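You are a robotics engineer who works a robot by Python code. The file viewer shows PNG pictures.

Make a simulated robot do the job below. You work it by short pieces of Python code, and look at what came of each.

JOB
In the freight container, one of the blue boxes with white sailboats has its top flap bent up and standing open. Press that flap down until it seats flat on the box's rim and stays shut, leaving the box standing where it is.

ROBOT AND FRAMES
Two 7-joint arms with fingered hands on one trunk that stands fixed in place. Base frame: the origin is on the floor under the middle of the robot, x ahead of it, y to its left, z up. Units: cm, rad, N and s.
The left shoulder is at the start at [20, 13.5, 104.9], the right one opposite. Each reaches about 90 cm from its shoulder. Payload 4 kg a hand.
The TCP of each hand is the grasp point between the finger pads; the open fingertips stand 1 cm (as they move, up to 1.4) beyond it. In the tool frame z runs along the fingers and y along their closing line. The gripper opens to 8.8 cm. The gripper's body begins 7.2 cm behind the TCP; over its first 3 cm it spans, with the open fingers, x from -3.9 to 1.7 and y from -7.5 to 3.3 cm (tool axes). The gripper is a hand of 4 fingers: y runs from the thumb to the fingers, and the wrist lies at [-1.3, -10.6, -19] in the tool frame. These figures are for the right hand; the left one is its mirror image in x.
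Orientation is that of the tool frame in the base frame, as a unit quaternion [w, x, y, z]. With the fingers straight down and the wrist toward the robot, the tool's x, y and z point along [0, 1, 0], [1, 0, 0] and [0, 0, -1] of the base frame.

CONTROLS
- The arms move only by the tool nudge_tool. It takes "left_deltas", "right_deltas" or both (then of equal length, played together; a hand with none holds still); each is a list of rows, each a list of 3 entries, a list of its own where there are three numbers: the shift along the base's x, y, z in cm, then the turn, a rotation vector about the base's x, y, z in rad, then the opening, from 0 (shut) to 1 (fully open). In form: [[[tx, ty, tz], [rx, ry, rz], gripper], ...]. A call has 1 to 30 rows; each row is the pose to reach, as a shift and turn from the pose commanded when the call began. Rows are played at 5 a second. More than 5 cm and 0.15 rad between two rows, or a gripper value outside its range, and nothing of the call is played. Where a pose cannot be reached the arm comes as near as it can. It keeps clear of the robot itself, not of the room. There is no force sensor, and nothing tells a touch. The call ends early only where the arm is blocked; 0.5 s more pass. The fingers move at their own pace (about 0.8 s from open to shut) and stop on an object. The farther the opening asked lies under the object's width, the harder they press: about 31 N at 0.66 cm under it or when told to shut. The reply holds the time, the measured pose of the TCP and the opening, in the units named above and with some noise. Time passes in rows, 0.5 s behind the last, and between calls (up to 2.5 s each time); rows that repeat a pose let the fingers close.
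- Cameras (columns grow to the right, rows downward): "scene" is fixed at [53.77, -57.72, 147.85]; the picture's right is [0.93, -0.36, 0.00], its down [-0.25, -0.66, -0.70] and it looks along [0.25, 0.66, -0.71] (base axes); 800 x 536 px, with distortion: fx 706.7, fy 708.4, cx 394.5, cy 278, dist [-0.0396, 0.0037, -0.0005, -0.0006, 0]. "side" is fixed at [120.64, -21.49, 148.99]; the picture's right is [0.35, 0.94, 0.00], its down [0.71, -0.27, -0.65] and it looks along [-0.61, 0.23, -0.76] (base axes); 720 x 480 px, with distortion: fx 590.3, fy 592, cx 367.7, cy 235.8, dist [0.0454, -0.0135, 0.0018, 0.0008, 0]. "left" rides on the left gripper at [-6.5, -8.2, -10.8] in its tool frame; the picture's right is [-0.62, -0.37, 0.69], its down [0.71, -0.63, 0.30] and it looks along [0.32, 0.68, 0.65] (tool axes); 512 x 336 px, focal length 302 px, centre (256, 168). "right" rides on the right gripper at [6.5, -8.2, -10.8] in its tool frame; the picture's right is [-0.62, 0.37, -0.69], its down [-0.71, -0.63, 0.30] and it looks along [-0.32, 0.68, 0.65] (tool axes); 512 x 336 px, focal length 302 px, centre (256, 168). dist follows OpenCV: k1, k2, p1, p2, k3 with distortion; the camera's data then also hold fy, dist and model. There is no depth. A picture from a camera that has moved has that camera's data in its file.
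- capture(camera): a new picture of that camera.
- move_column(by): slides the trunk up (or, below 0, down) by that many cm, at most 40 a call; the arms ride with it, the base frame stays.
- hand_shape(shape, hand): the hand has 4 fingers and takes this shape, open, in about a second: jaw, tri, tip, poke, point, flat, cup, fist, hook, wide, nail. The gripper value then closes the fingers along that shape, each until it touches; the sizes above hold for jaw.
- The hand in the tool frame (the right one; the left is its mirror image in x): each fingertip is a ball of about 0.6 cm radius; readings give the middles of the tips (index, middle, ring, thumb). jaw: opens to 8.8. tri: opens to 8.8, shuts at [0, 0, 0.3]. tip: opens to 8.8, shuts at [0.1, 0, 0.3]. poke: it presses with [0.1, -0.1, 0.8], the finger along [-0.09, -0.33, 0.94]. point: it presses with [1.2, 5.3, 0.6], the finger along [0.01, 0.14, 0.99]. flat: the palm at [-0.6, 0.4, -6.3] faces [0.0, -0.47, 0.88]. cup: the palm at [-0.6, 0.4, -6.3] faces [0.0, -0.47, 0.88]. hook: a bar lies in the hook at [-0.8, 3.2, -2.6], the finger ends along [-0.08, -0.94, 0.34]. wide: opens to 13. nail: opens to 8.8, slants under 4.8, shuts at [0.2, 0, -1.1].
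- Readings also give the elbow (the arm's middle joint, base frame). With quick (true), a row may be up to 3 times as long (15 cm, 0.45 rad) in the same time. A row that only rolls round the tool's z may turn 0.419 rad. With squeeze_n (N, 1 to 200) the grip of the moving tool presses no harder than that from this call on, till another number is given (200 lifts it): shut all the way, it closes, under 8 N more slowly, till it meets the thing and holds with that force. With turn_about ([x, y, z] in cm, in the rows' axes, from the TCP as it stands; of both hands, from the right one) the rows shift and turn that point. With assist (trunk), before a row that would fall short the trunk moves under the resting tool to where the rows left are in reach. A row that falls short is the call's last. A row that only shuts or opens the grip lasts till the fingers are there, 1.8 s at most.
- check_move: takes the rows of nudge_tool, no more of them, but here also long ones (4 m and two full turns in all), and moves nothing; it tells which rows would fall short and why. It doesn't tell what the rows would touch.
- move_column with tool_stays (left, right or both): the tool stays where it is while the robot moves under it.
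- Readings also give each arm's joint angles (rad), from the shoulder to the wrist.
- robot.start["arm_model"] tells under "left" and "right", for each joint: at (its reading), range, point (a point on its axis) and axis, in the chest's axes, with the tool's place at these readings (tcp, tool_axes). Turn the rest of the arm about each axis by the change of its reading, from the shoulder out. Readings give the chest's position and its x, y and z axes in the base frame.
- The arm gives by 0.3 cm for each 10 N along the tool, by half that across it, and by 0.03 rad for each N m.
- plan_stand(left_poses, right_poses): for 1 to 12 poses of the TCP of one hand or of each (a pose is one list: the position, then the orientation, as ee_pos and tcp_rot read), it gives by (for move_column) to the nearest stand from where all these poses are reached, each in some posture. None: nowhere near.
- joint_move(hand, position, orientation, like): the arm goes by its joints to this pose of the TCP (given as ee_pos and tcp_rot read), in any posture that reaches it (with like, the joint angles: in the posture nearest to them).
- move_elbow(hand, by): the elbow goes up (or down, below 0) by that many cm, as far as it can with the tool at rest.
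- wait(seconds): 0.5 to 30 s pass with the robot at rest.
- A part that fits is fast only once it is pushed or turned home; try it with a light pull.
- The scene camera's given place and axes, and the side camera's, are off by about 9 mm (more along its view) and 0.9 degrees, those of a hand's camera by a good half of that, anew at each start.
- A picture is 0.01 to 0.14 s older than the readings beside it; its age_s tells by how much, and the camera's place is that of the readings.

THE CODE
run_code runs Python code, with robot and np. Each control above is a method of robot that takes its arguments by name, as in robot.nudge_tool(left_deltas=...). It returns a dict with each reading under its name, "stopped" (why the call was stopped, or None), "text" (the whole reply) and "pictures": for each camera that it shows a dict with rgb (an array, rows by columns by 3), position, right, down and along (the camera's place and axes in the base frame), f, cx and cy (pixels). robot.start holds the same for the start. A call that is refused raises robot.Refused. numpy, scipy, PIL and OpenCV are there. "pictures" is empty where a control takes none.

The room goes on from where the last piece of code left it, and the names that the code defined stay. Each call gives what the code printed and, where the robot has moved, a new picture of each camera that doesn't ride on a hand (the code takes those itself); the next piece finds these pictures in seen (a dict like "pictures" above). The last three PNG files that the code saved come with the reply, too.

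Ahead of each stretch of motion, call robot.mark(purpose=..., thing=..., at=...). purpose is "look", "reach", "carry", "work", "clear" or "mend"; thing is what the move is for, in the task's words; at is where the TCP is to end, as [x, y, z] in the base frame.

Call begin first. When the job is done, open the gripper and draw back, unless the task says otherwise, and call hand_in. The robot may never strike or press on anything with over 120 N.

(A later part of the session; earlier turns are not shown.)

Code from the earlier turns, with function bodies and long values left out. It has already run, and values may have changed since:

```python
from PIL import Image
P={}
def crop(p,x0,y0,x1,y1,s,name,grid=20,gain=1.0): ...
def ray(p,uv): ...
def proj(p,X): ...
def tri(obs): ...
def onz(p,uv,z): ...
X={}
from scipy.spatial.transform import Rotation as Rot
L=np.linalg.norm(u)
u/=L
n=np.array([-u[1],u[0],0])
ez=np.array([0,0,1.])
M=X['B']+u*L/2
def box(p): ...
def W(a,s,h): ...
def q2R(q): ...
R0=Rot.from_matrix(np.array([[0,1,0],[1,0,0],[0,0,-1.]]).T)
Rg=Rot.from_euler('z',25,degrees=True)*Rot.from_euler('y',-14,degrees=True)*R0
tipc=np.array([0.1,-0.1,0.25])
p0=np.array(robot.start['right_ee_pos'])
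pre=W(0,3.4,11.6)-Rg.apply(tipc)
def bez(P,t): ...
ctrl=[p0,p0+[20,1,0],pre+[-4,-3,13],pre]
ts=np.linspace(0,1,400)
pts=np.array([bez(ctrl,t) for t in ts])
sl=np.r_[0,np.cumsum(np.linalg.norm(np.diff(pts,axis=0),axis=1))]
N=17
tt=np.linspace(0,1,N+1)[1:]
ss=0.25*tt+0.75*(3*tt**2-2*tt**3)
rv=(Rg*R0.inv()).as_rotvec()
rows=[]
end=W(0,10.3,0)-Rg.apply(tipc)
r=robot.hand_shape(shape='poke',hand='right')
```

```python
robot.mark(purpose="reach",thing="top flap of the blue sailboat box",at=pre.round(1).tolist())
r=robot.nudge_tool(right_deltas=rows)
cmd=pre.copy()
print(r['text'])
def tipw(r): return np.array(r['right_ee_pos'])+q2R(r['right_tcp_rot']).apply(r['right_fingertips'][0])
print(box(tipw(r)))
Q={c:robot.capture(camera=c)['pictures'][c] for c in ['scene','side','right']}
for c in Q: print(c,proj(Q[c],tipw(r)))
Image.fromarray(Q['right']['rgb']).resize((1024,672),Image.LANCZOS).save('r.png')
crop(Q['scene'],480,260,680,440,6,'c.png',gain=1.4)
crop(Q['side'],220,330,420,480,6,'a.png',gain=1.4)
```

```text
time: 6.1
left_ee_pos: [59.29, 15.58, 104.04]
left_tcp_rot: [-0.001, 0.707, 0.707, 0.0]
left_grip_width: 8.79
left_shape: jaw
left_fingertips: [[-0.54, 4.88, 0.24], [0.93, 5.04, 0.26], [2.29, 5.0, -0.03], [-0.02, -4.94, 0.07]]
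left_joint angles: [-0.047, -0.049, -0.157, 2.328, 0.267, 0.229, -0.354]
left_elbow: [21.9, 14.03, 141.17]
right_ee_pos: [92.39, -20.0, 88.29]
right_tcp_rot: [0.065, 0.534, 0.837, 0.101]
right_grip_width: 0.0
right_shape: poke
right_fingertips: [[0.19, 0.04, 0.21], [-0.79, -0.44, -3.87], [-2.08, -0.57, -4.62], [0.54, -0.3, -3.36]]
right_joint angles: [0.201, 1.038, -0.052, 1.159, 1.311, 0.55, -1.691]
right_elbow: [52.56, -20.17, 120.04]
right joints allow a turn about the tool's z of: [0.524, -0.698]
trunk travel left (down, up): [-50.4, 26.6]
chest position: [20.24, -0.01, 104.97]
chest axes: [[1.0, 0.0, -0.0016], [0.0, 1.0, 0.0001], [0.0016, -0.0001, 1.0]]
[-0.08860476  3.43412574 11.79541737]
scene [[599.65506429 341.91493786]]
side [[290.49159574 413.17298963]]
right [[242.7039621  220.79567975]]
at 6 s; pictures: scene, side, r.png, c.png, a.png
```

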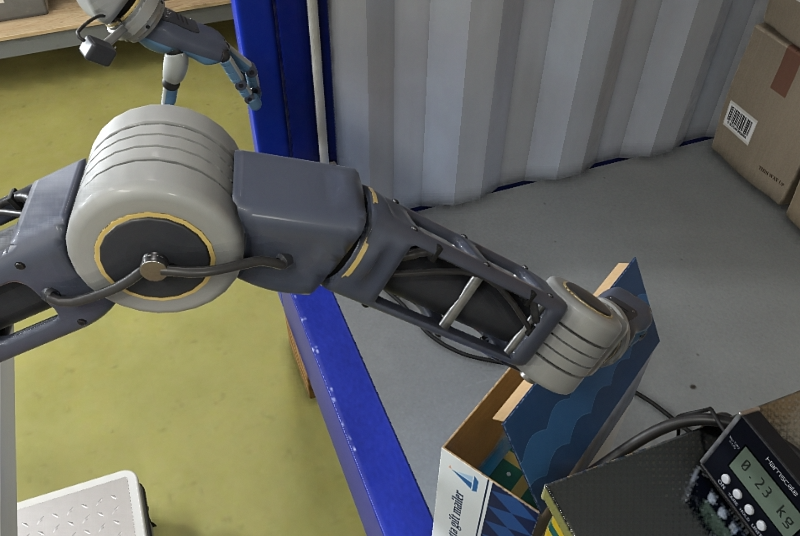

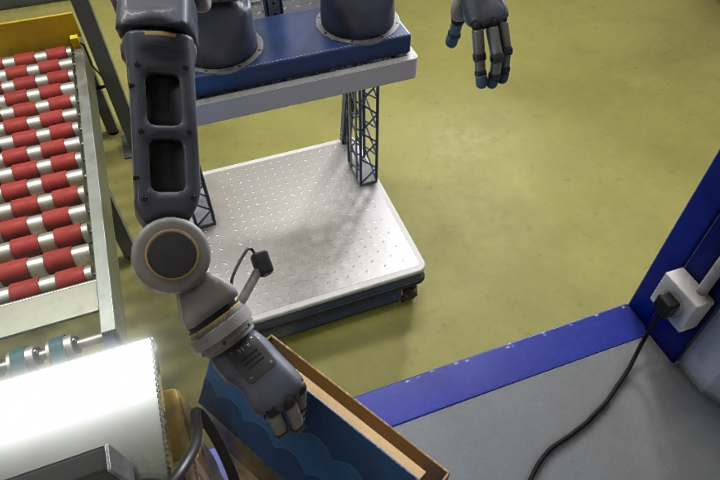

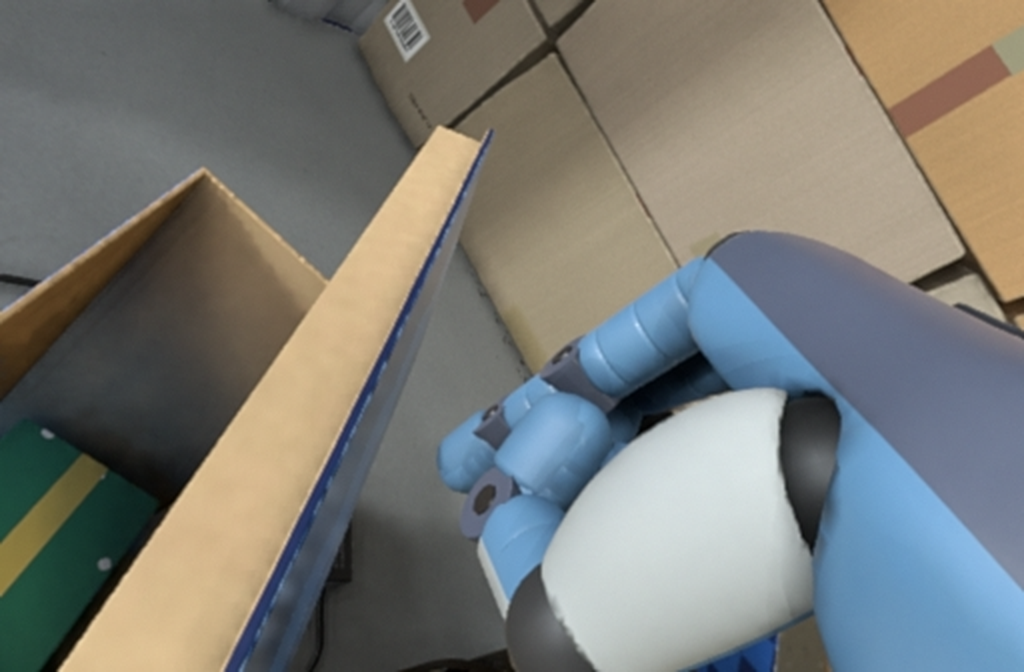

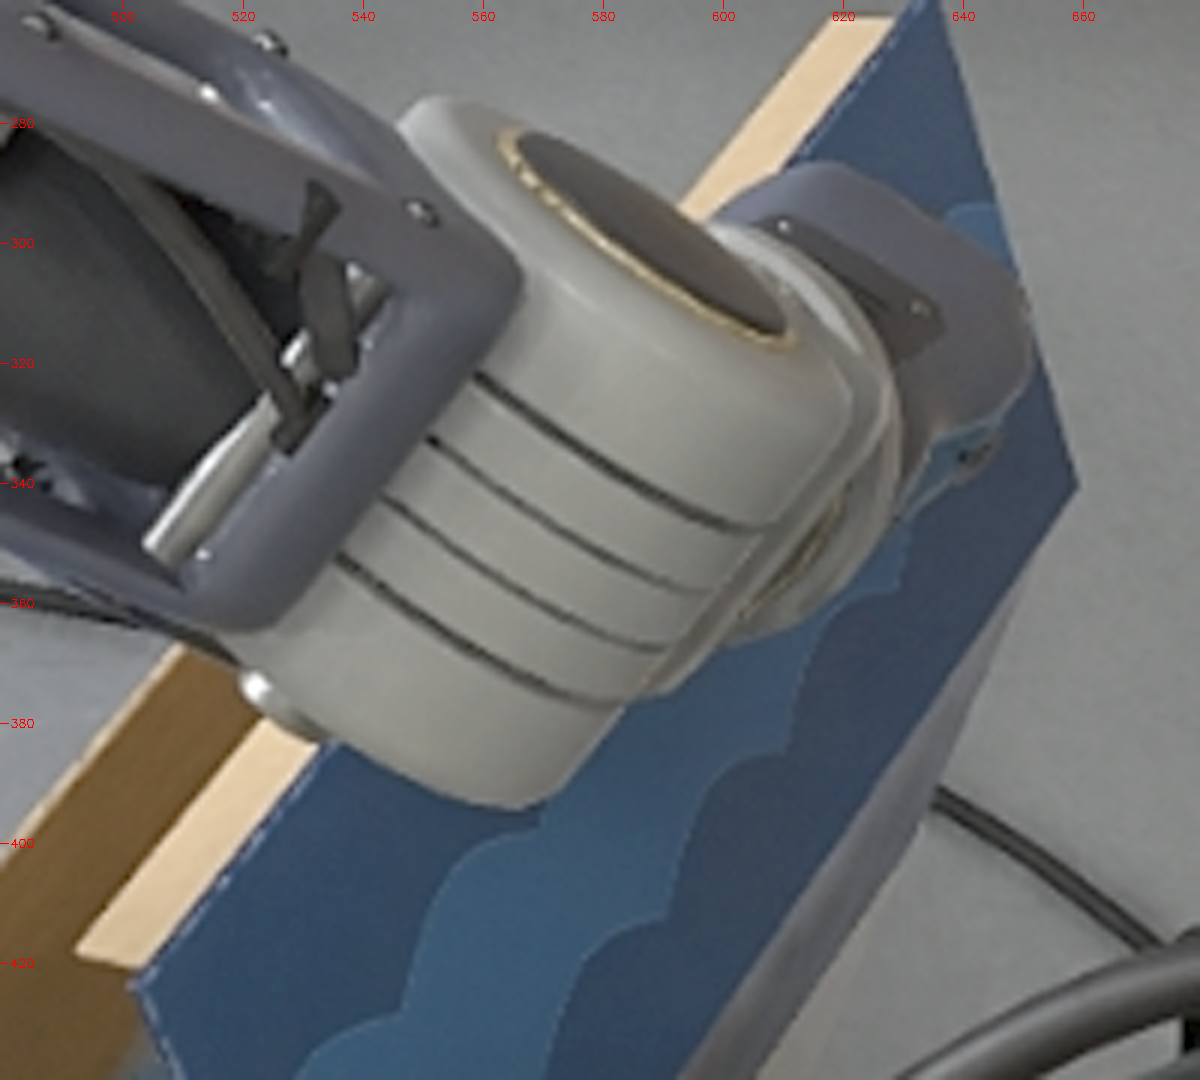

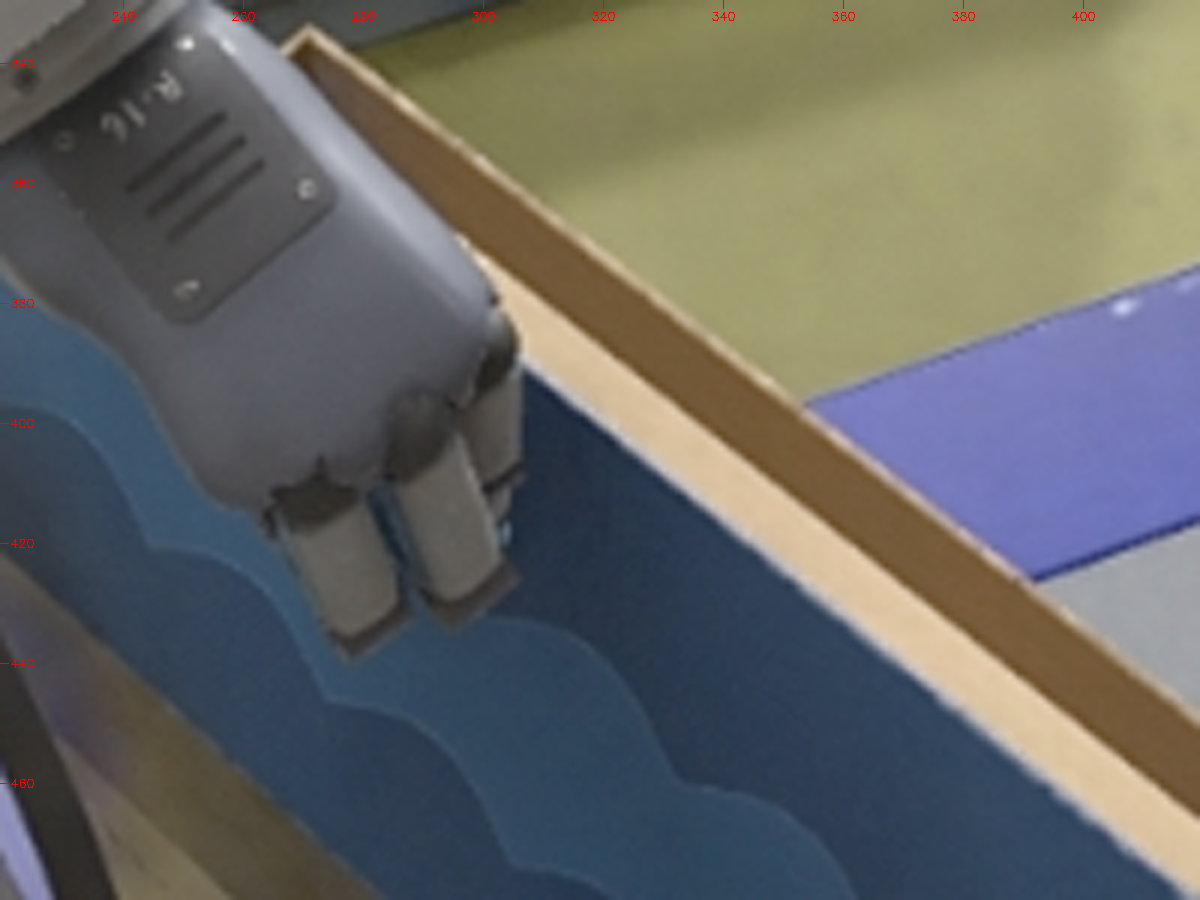

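```python
st=robot.start
def tipsw(r,h): return np.array(r[h+'_ee_pos'])+q2R(r[h+'_tcp_rot']).apply(r[h+'_fingertips'])
for c in ['scene','side']:
    for h in ['left','right']: print(c,h,proj(P[c],tipsw(st,h)).round(1).tolist())
print('right',proj(P['right'],tipsw(st,'right')).round(1).tolist())
print('right now',proj(Q['right'],tipsw(r,'right')).round(1).tolist())
def tile(items,name,s=8,w=70,h=60,gain=1.3):
    ims=[]
    for p,x0,y0 in items:
        crop(p,x0,y0,x0+w,y0+h,s,'tmp.jpg',grid=10,gain=gain);ims.append(np.array(Image.open('tmp.jpg')))
    while len(ims)%2: ims.append(ims[0]*0)
    Image.fromarray(np.vstack([np.hstack(ims[i:i+2]) for i in range(0,len(ims),2)])).save(name)
tile([(P['scene'],130,80),(P['scene'],215,65),(P['scene'],65,465),(P['scene'],205,445)],'a.png')
tile([(P['side'],440,35),(P['side'],100,85),(P['right'],245,135),(Q['right'],205,195)],'b.png')
tile([(Q['right'],70,60),(Q['right'],195,45),(Q['right'],20,276),(Q['right'],90,276)],'c.png')
```

```text
scene left [[253.6, 105.4], [252.1, 99.0], [248.9, 91.2], [167.1, 118.8]]
scene right [[231.9, 445.9], [237.8, 461.8], [240.1, 475.8], [98.5, 493.3]]
side left [[478.4, 77.4], [489.1, 75.9], [498.6, 71.6], [449.5, 36.8]]
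side right [[147.2, 114.0], [136.8, 118.1], [124.1, 117.6], [133.9, 72.2]]
right [[271.6, 155.4], [283.3, 171.3], [301.3, 186.6], [195.1, 321.1]]
right now [[242.7, 220.8], [320.0, 226.5], [352.6, 246.7], [292.2, 204.8]]
at 6 s; pictures: a.png, b.png, c.png
```

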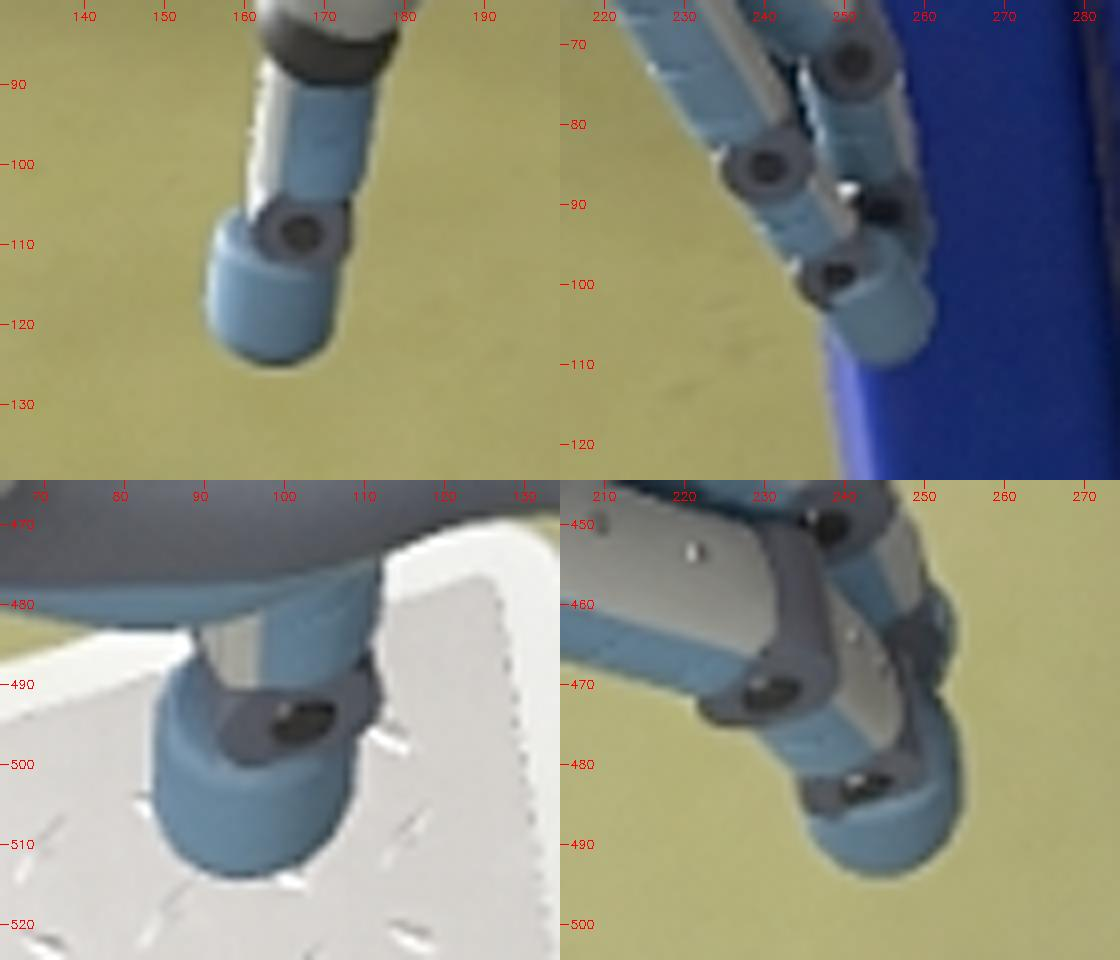

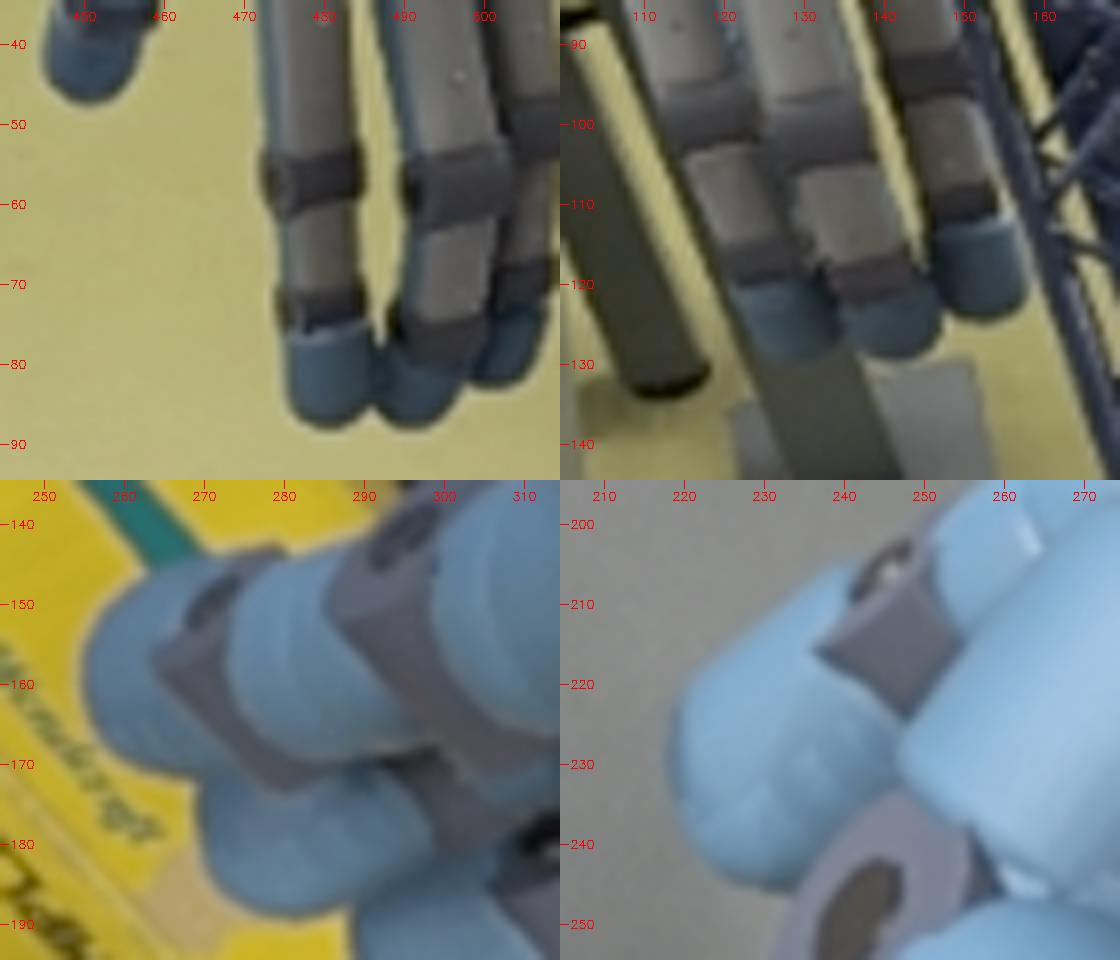

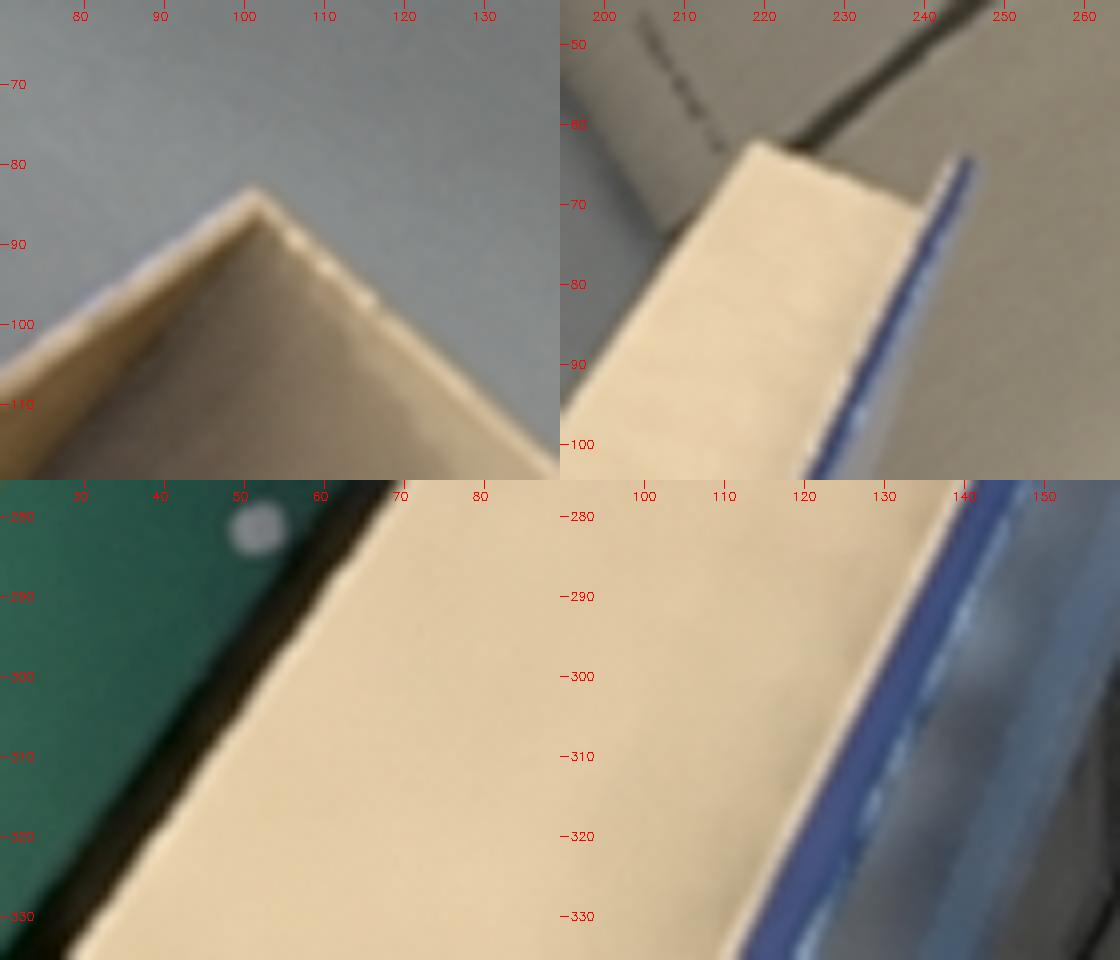

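```python
from scipy.optimize import least_squares
def adj(p,d):
    R=np.array([p['right'],p['down'],p['along']])
    q=dict(p);q['position']=np.array(p['position'])+d[:3]@R
    R2=Rot.from_rotvec(d[3:]).as_matrix()@R
    q['right'],q['down'],q['along']=R2
    return q
def model(b,th=None):
    x,y,z,yaw,L_,W_,t,Lf=b[:8]
    if th is not None:t=th
    u=np.array([np.cos(yaw),np.sin(yaw),0]);n=np.array([-u[1],u[0],0]);M=np.array([x,y,z])
    f=n*np.cos(t)+ez*np.sin(t);m=-n*np.sin(t)+ez*np.cos(t)
    o=dict(B=M-u*L_/2,D=M+u*L_/2)
    o['A']=o['B']+n*W_;o['C']=o['D']+n*W_
    o['E']=o['B']+f*Lf+m*b[8];o['F']=o['D']+f*Lf+m*b[8]
    o['l1']=M-u*b[9]+f*b[10]-m*b[11];o['l2']=M+u*b[9]+f*b[10]-m*b[11]
    return o
cams={'scene':(P['scene'],0),'side':(P['side'],1),'r0':(P['right'],2),'r1':(Q['right'],2)}
O=[('scene','A',(442,446.5)),('side','A',(271.2,333.8)),('r0','A',(175.1,85.9)),
('scene','B',(540.2,513.3)),('side','B',(198.3,401.5)),('r0','B',(240.9,119.7)),
('scene','C',(569.8,295.5)),('side','C',(449.5,472.3)),('r1','C',(101.3,82.7)),
('scene','D',(659.2,340.5)),
('scene','E',(502,423.3)),('side','E',(220.7,320.7)),('r0','E',(258.9,68.5)),
('scene','F',(634.8,256.8)),('r1','F',(246,64)),
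('scene','l1',(491.8,418)),('side','l1',(236,322)),('r0','l1',(246,64.3)),
('scene','l2',(618,262.3)),('side','l2',(425.5,471.3)),('r1','l2',(218.5,61.7))]
tl,tr=tipsw(st,'left'),tipsw(st,'right')
T=[('scene',tl[3],(163.5,117.5),2),('scene',tl[0],(255,104),2),('scene',tr[3],(95.5,502),3),('scene',tr[2],(245,484.5),3),
('side',tr[0],(152,118.9),1.5),('side',tr[1],(141.1,123.9),1.5),('side',tr[2],(128.3,123.9),1.5),
('side',tl[0],(480.5,82.6),1.5),('side',tl[1],(491,82.6),1.5),('side',tl[2],(501.4,77.6),1.5),('side',tl[3],(450.8,42),1.5),
('r0',tr[0],(268.3,158.9),3),('r0',tr[1],(281.1,177.6),3),('r1',tipw(r),(232.6,231.4),4)]
def res(v):
    b=v[:12];d=v[12:].reshape(3,6);o=model(b);C={k:adj(p,d[i]) for k,(p,i) in cams.items()};e=[]
    for c,k,uv in O:e+=list((proj(C[c],o[k])[0]-uv)/(1.5 if c[0]=='r' else 1.0))
    for c,Xw,uv,s in T:e+=list((proj(C[c],Xw)[0]-uv)/s)
    for i,s in enumerate([1,1,.6]):e+=list(d[i,:3]/(np.array([.5,.5,.8])*s))+list(d[i,3:]/(.01*s))
    e.append((b[8]-.15)/.1)
    return np.array(e)
v0=np.r_[M,np.arctan2(u[1],u[0]),30.3,13.2,1.05,13.1,.15,14.3,12.8,1.8,np.zeros(18)]
S=least_squares(res,v0);b=S.x[:12];dc=S.x[12:].reshape(3,6)
print(b.round(2),np.degrees(b[[3,6]]));print(dc.round(3));print(S.fun.round(1))
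print(np.sqrt(np.diag(np.linalg.inv(S.jac.T@S.jac)))[:12].round(2))
```

```text
[ 93.71 -22.64  77.02   0.53  30.1   12.98   1.04  12.95   0.15  14.33
  12.56   1.83] [30.53403505 59.86900871]
[[-0.368 -0.51   0.874  0.004 -0.002  0.001]
 [-0.187 -0.026 -0.131 -0.008  0.003 -0.   ]
 [ 0.297 -0.268  0.992 -0.     0.003  0.001]]
[-0.4  0.5 -0.2 -0.  -0.4 -0.1  0.6  0.4  0.8  0.3 -0.5  0.2  0.2 -0.3
 -0.3 -0.6  1.1 -0.5 -0.5  0.3  0.1 -0.3 -0.4  0.2 -0.   0.2 -0.1 -0.3
 -0.2  0.  -0.  -0.5 -0.3 -0.2 -1.1 -0.   0.2 -0.1 -0.1  0.1  0.2  0.3
  1.2  0.4 -0.7  0.4  0.4 -0.3 -1.4 -0.5 -0.5  0.6 -0.2 -0.  -0.1 -0.3
  0.3  0.4  0.4 -0.6 -0.2 -0.2  0.8  0.6  0.   0.2 -0.1 -0.5  0.9 -0.2
 -0.7 -1.   1.1  0.4 -0.2  0.1 -0.4 -0.1 -0.2 -0.8  0.3 -0.   1.  -0.9
  2.1 -0.   0.6  0.1 -0. ]
[0.15 0.13 0.18 0.   0.13 0.1  0.01 0.12 0.1  0.08 0.12 0.13]
at 6 s; pictures: none, as the robot has not moved
```

```python
M=b[:3].copy();u=np.array([np.cos(b[3]),np.sin(b[3]),0]);n=np.array([-u[1],u[0],0])
tipc=np.array([0.17,0.0,0.22]);off=Rg.apply(tipc)
print('now',box(cmd+off).round(2))
def arc(thd):
    t=np.radians(thd);rr=np.interp(thd,[0,10,30,60,70],[10.25,10.3,10.7,11.6,11.65])
    return W(0,rr*np.cos(t)-0.8*np.sin(t),rr*np.sin(t)+0.8*np.cos(t))-off
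ths=[66,62.5,58,52.5,46.5,40,33.5,27,21,16,12,9,6.5,4.3,2.5,1,0]
pts=[arc(t) for t in ths]
for p in pts:print(box(p+off).round(2))
robot.mark(purpose="work",thing="top flap of the blue sailboat box",at=pts[-1].round(1).tolist())
r=robot.nudge_tool(right_deltas=[[(p-cmd).tolist(),[0,0,0],1.0] for p in pts])
cmd=pts[-1].copy()
print(r['text']);print('cmd',cmd.round(2),'tip',box(tipw(r)).round(2))
def look():
    global Q2
    Q2={c:robot.capture(camera=c)['pictures'][c] for c in ['scene','side','right']}
    Image.fromarray(Q2['right']['rgb']).resize((1024,672),Image.LANCZOS).save('r.png')
    crop(Q2['scene'],420,276,680,536,4,'c.png',gain=1.4)
    crop(Q2['side'],180,300,480,480,4,'a.png',gain=1.4)
look()
```

```text
now [ 0.5   3.15 10.93]
[-0.    4.   10.95]
[ 0.    4.65 10.67]
[ 0.    5.44 10.21]
[0.   6.29 9.51]
[-0.    7.13  8.67]
[-0.    7.91  7.68]
[-0.    8.57  6.63]
[0.   9.12 5.54]
[-0.    9.53  4.52]
[-0.    9.8   3.64]
[0.   9.95 2.93]
[ 0.   10.04  2.4 ]
[-0.   10.13  1.96]
[ 0.   10.18  1.57]
[ 0.   10.22  1.25]
[-0.   10.24  0.98]
[ 0.   10.25  0.8 ]
time: 9.7
left_ee_pos: [59.29, 15.59, 104.04]
left_tcp_rot: [-0.001, 0.707, 0.707, 0.0]
left_grip_width: 8.79
left_shape: jaw
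left_fingertips: [[-0.54, 4.88, 0.24], [0.93, 5.04, 0.26], [2.29, 5.0, -0.03], [-0.02, -4.94, 0.07]]
left_joint angles: [-0.047, -0.049, -0.157, 2.327, 0.267, 0.229, -0.354]
left_elbow: [21.9, 14.03, 141.17]
right_ee_pos: [88.41, -13.98, 78.21]
right_tcp_rot: [0.065, 0.534, 0.837, 0.101]
right_grip_width: 0.0
right_shape: poke
right_fingertips: [[0.19, 0.04, 0.21], [-0.79, -0.44, -3.87], [-2.08, -0.57, -4.62], [0.54, -0.3, -3.36]]
right_joint angles: [0.236, 1.115, 0.155, 1.396, 1.874, 0.372, -2.41]
right_elbow: [53.44, -20.86, 117.46]
right joints allow a turn about the tool's z of: [2.443, -1.222]
trunk travel left (down, up): [-50.4, 26.6]
chest position: [20.24, -0.01, 104.97]
chest axes: [[1.0, 0.0, -0.0015], [0.0, 1.0, 0.0001], [0.0015, -0.0001, 1.0]]
cmd [ 88.52 -13.98  78.03] tip [-0.06 10.33  1.  ]
at 10 s; pictures: scene, side, r.png, c.png, a.png
```

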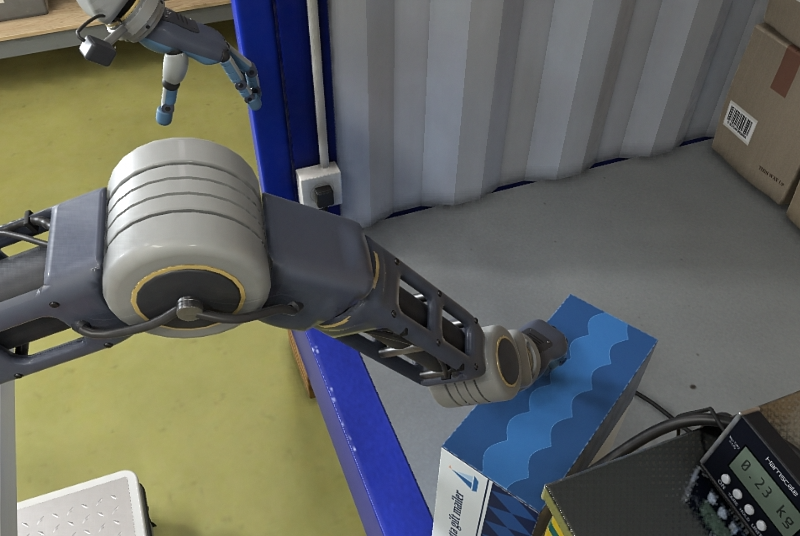

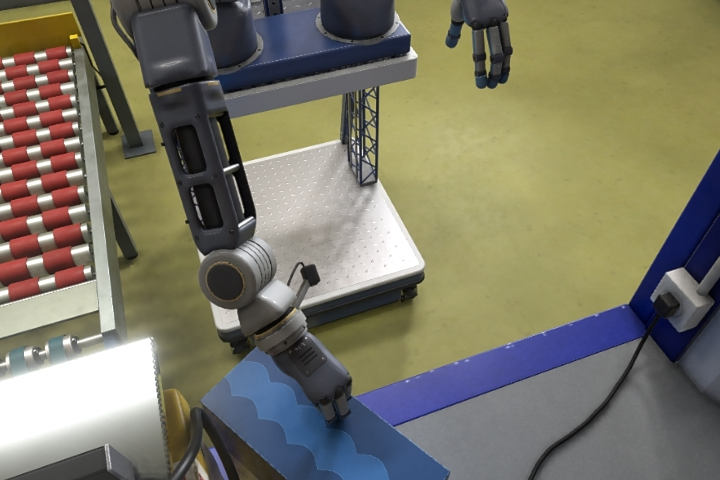

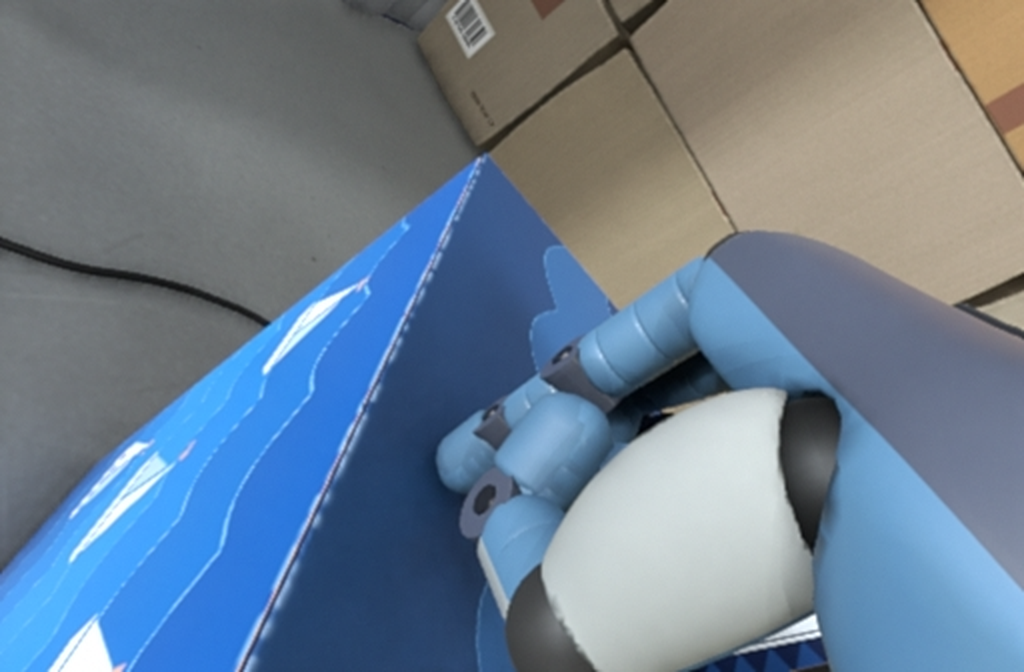

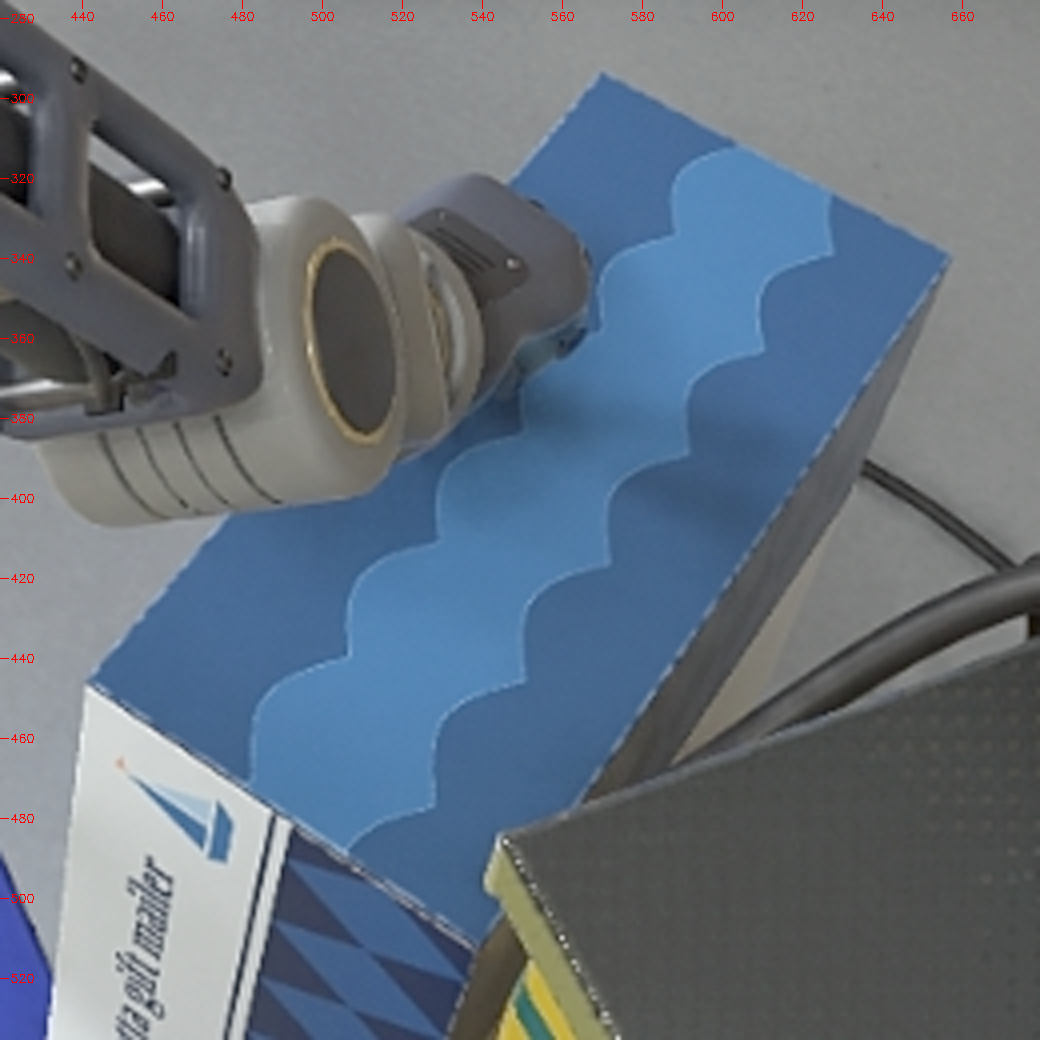

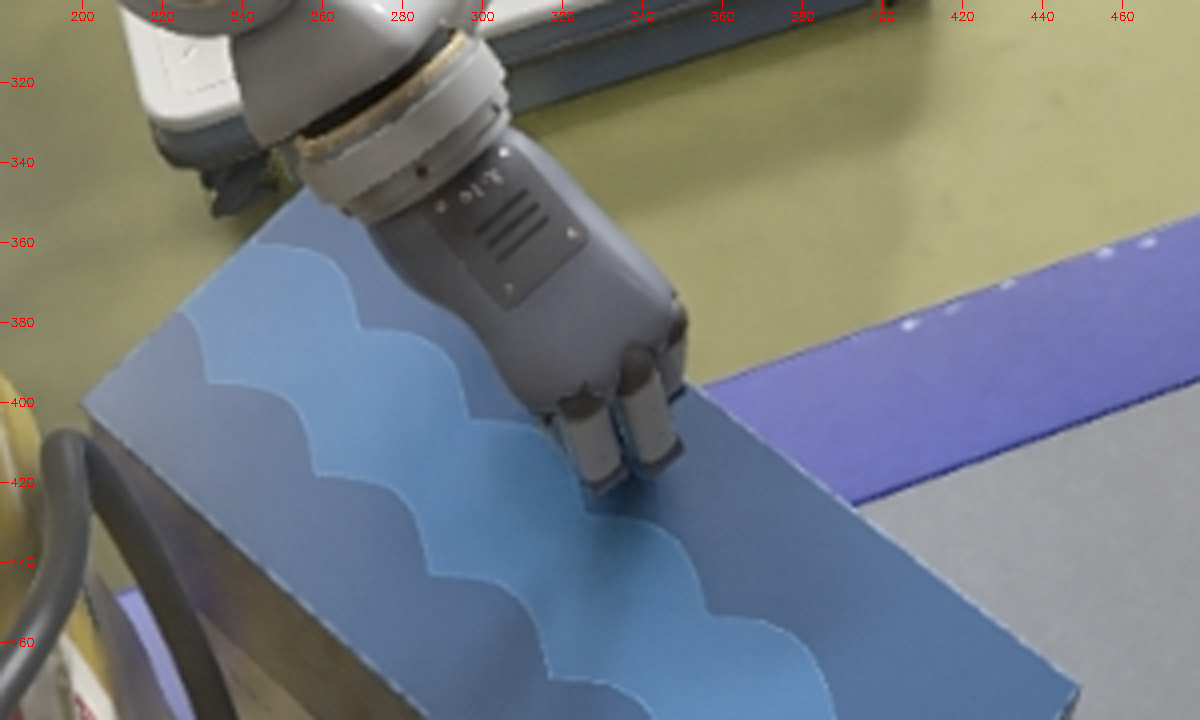

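```python
Qa=Q2
robot.mark(purpose="work",thing="top flap of the blue sailboat box",at=(cmd+[0,0,-0.4]).round(1).tolist())
r=robot.nudge_tool(right_deltas=[[[0,0,-0.2],[0,0,0],1.0],[[0,0,-0.4],[0,0,0],1.0]])
cmd=cmd+[0,0,-0.4]
print(r['stopped'],r['right_ee_pos'],r['right_tcp_rot'],r['right_fingertips']);print('cmd',cmd.round(2),'tip',box(tipw(r)).round(2))
look()
tile([(Qa['right'],120,250),(Q2['right'],120,250),(Qa['scene'],430,430),(Q2['scene'],430,430)],'b.png')
```

```text
None [88.44, -14.01, 78.19] [0.066, 0.534, 0.837, 0.104] [[0.19, 0.04, 0.21], [-0.79, -0.44, -3.87], [-2.08, -0.57, -4.62], [0.54, -0.3, -3.36]]
cmd [ 88.52 -13.98  77.63] tip [-0.05 10.29  0.98]
at 10 s; pictures: scene, side, c.png, a.png, b.png
```

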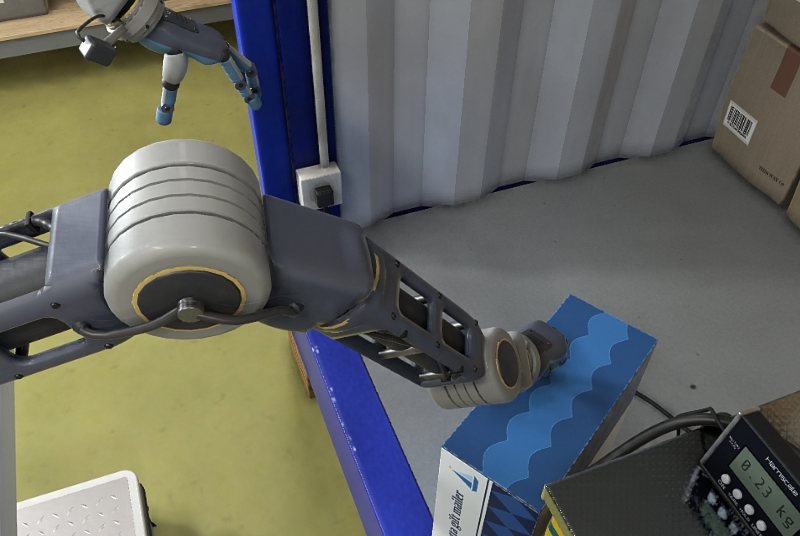

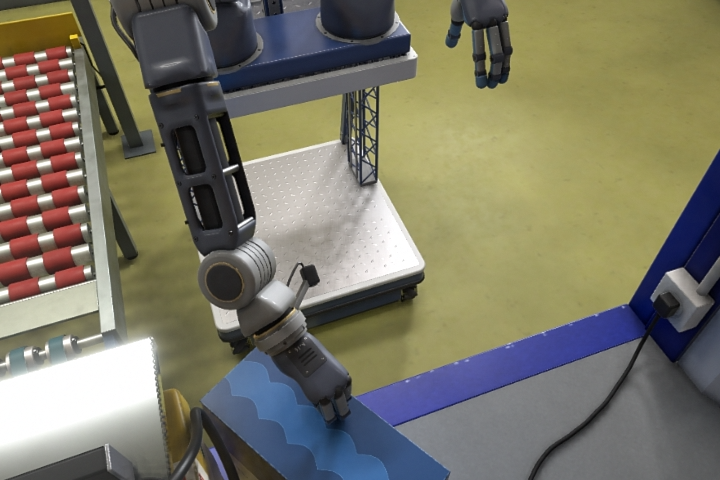

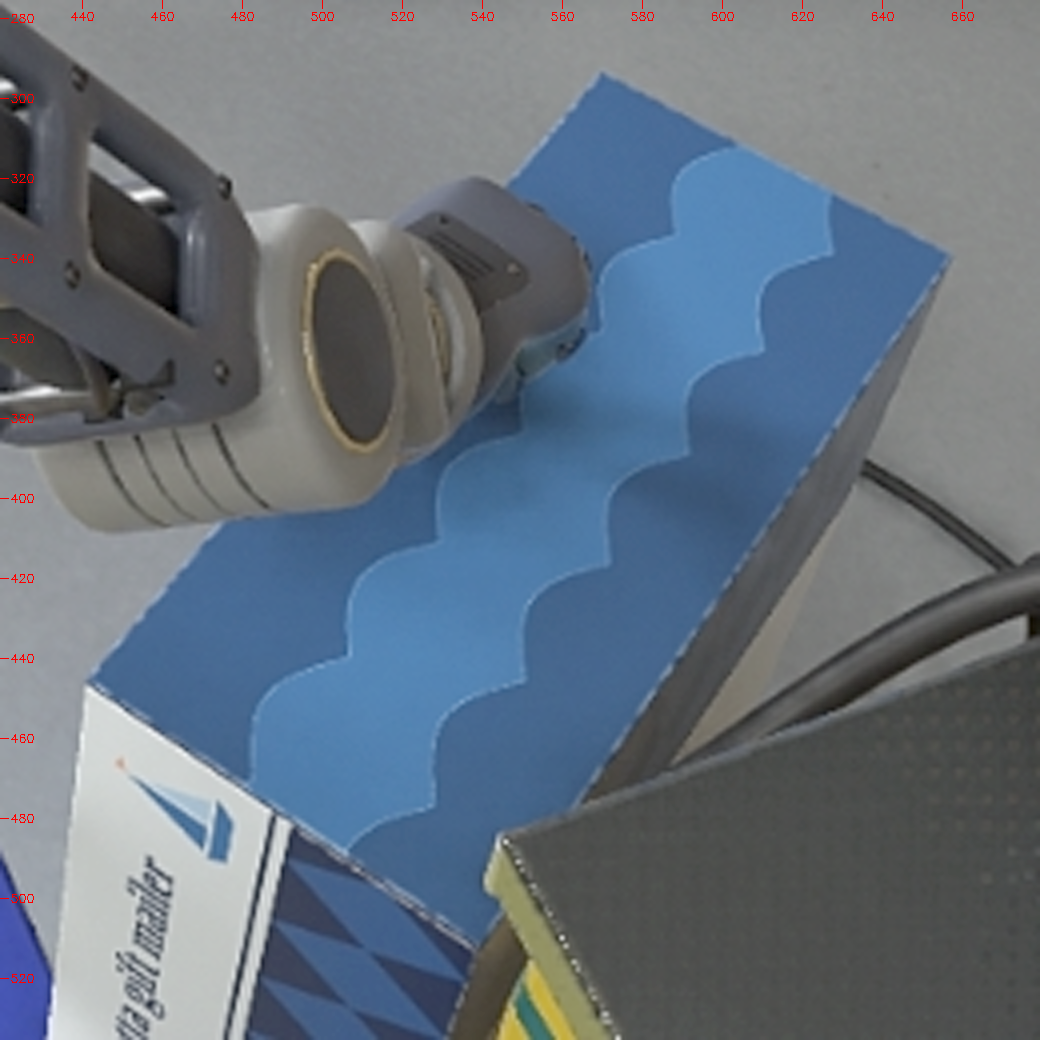

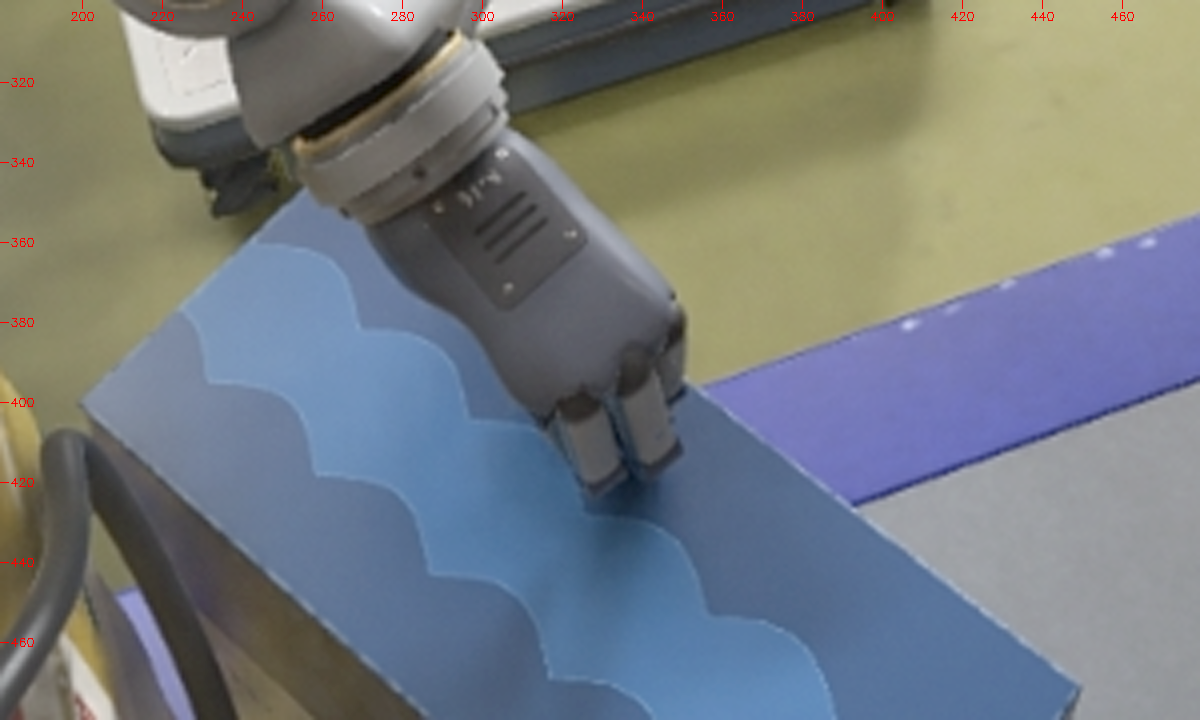

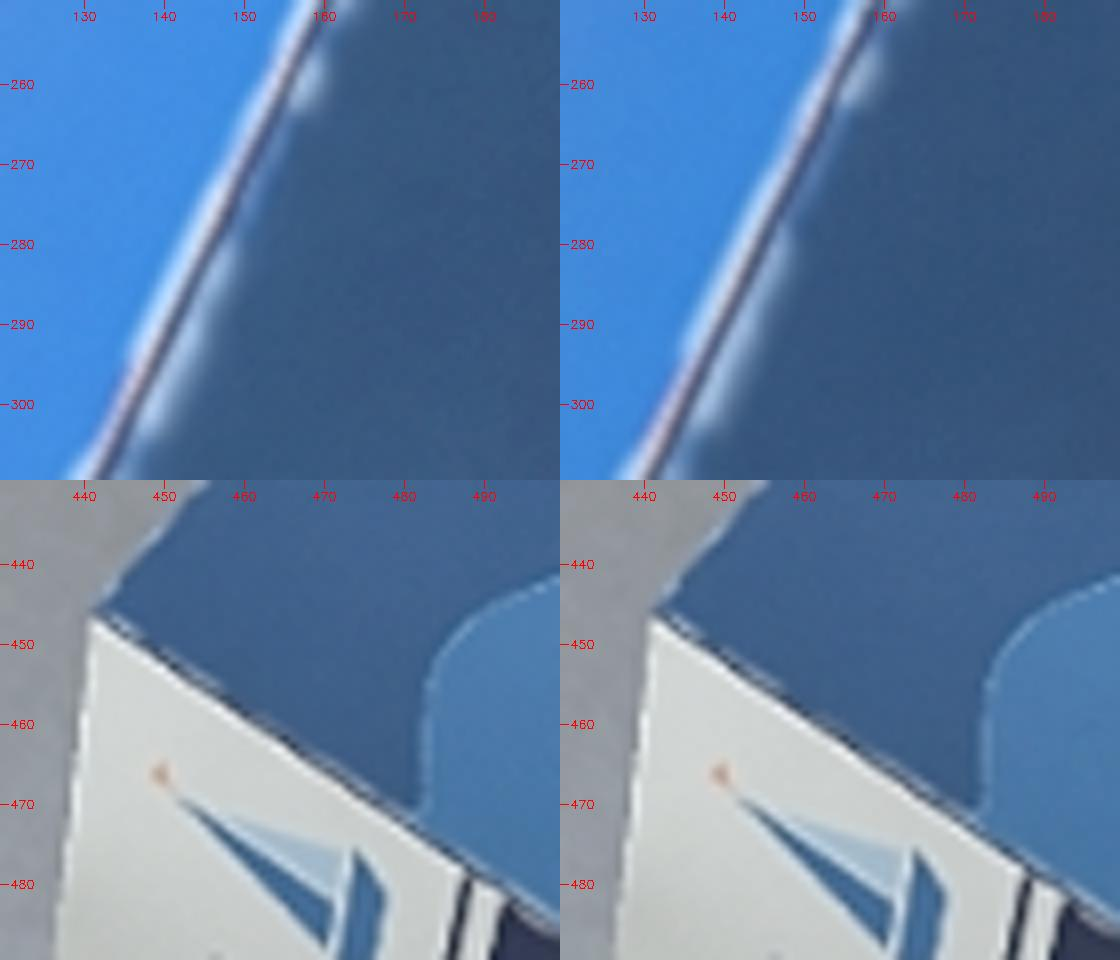

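```python
Qb=Q2
goal=np.array([70,-18.5,97.])
ctrl=[cmd,cmd+[0,0,12],goal+[9,2,-1],goal]
ts=np.linspace(0,1,400);pp=np.array([bez(ctrl,t) for t in ts]);sl=np.r_[0,np.cumsum(np.linalg.norm(np.diff(pp,axis=0),axis=1))]
tt=np.linspace(0,1,13)[1:];ss=0.15*tt+0.85*(3*tt**2-2*tt**3)
rows=[[(np.array([np.interp(s*sl[-1],sl,pp[:,i]) for i in range(3)])-cmd).tolist(),[0,0,0],1.0] for s in ss]
print(robot.check_move(right_deltas=rows)['text'])
robot.mark(purpose="clear",thing="top flap of the blue sailboat box",at=goal.tolist())
r=robot.nudge_tool(right_deltas=rows);cmd=goal.copy()
print(r['stopped'],r['right_ee_pos'],r['time'])
look()
```

```text
every row is in reach
right fingertips at the last pose, as now bent (base frame): [[69.8, -18.3, 96.9], [69.0, -19.8, 100.8], [69.2, -21.1, 101.4], [68.7, -18.5, 100.3]]
None [69.99, -18.58, 97.15] 13.1
at 13 s; pictures: scene, side, r.png, c.png, a.png
```

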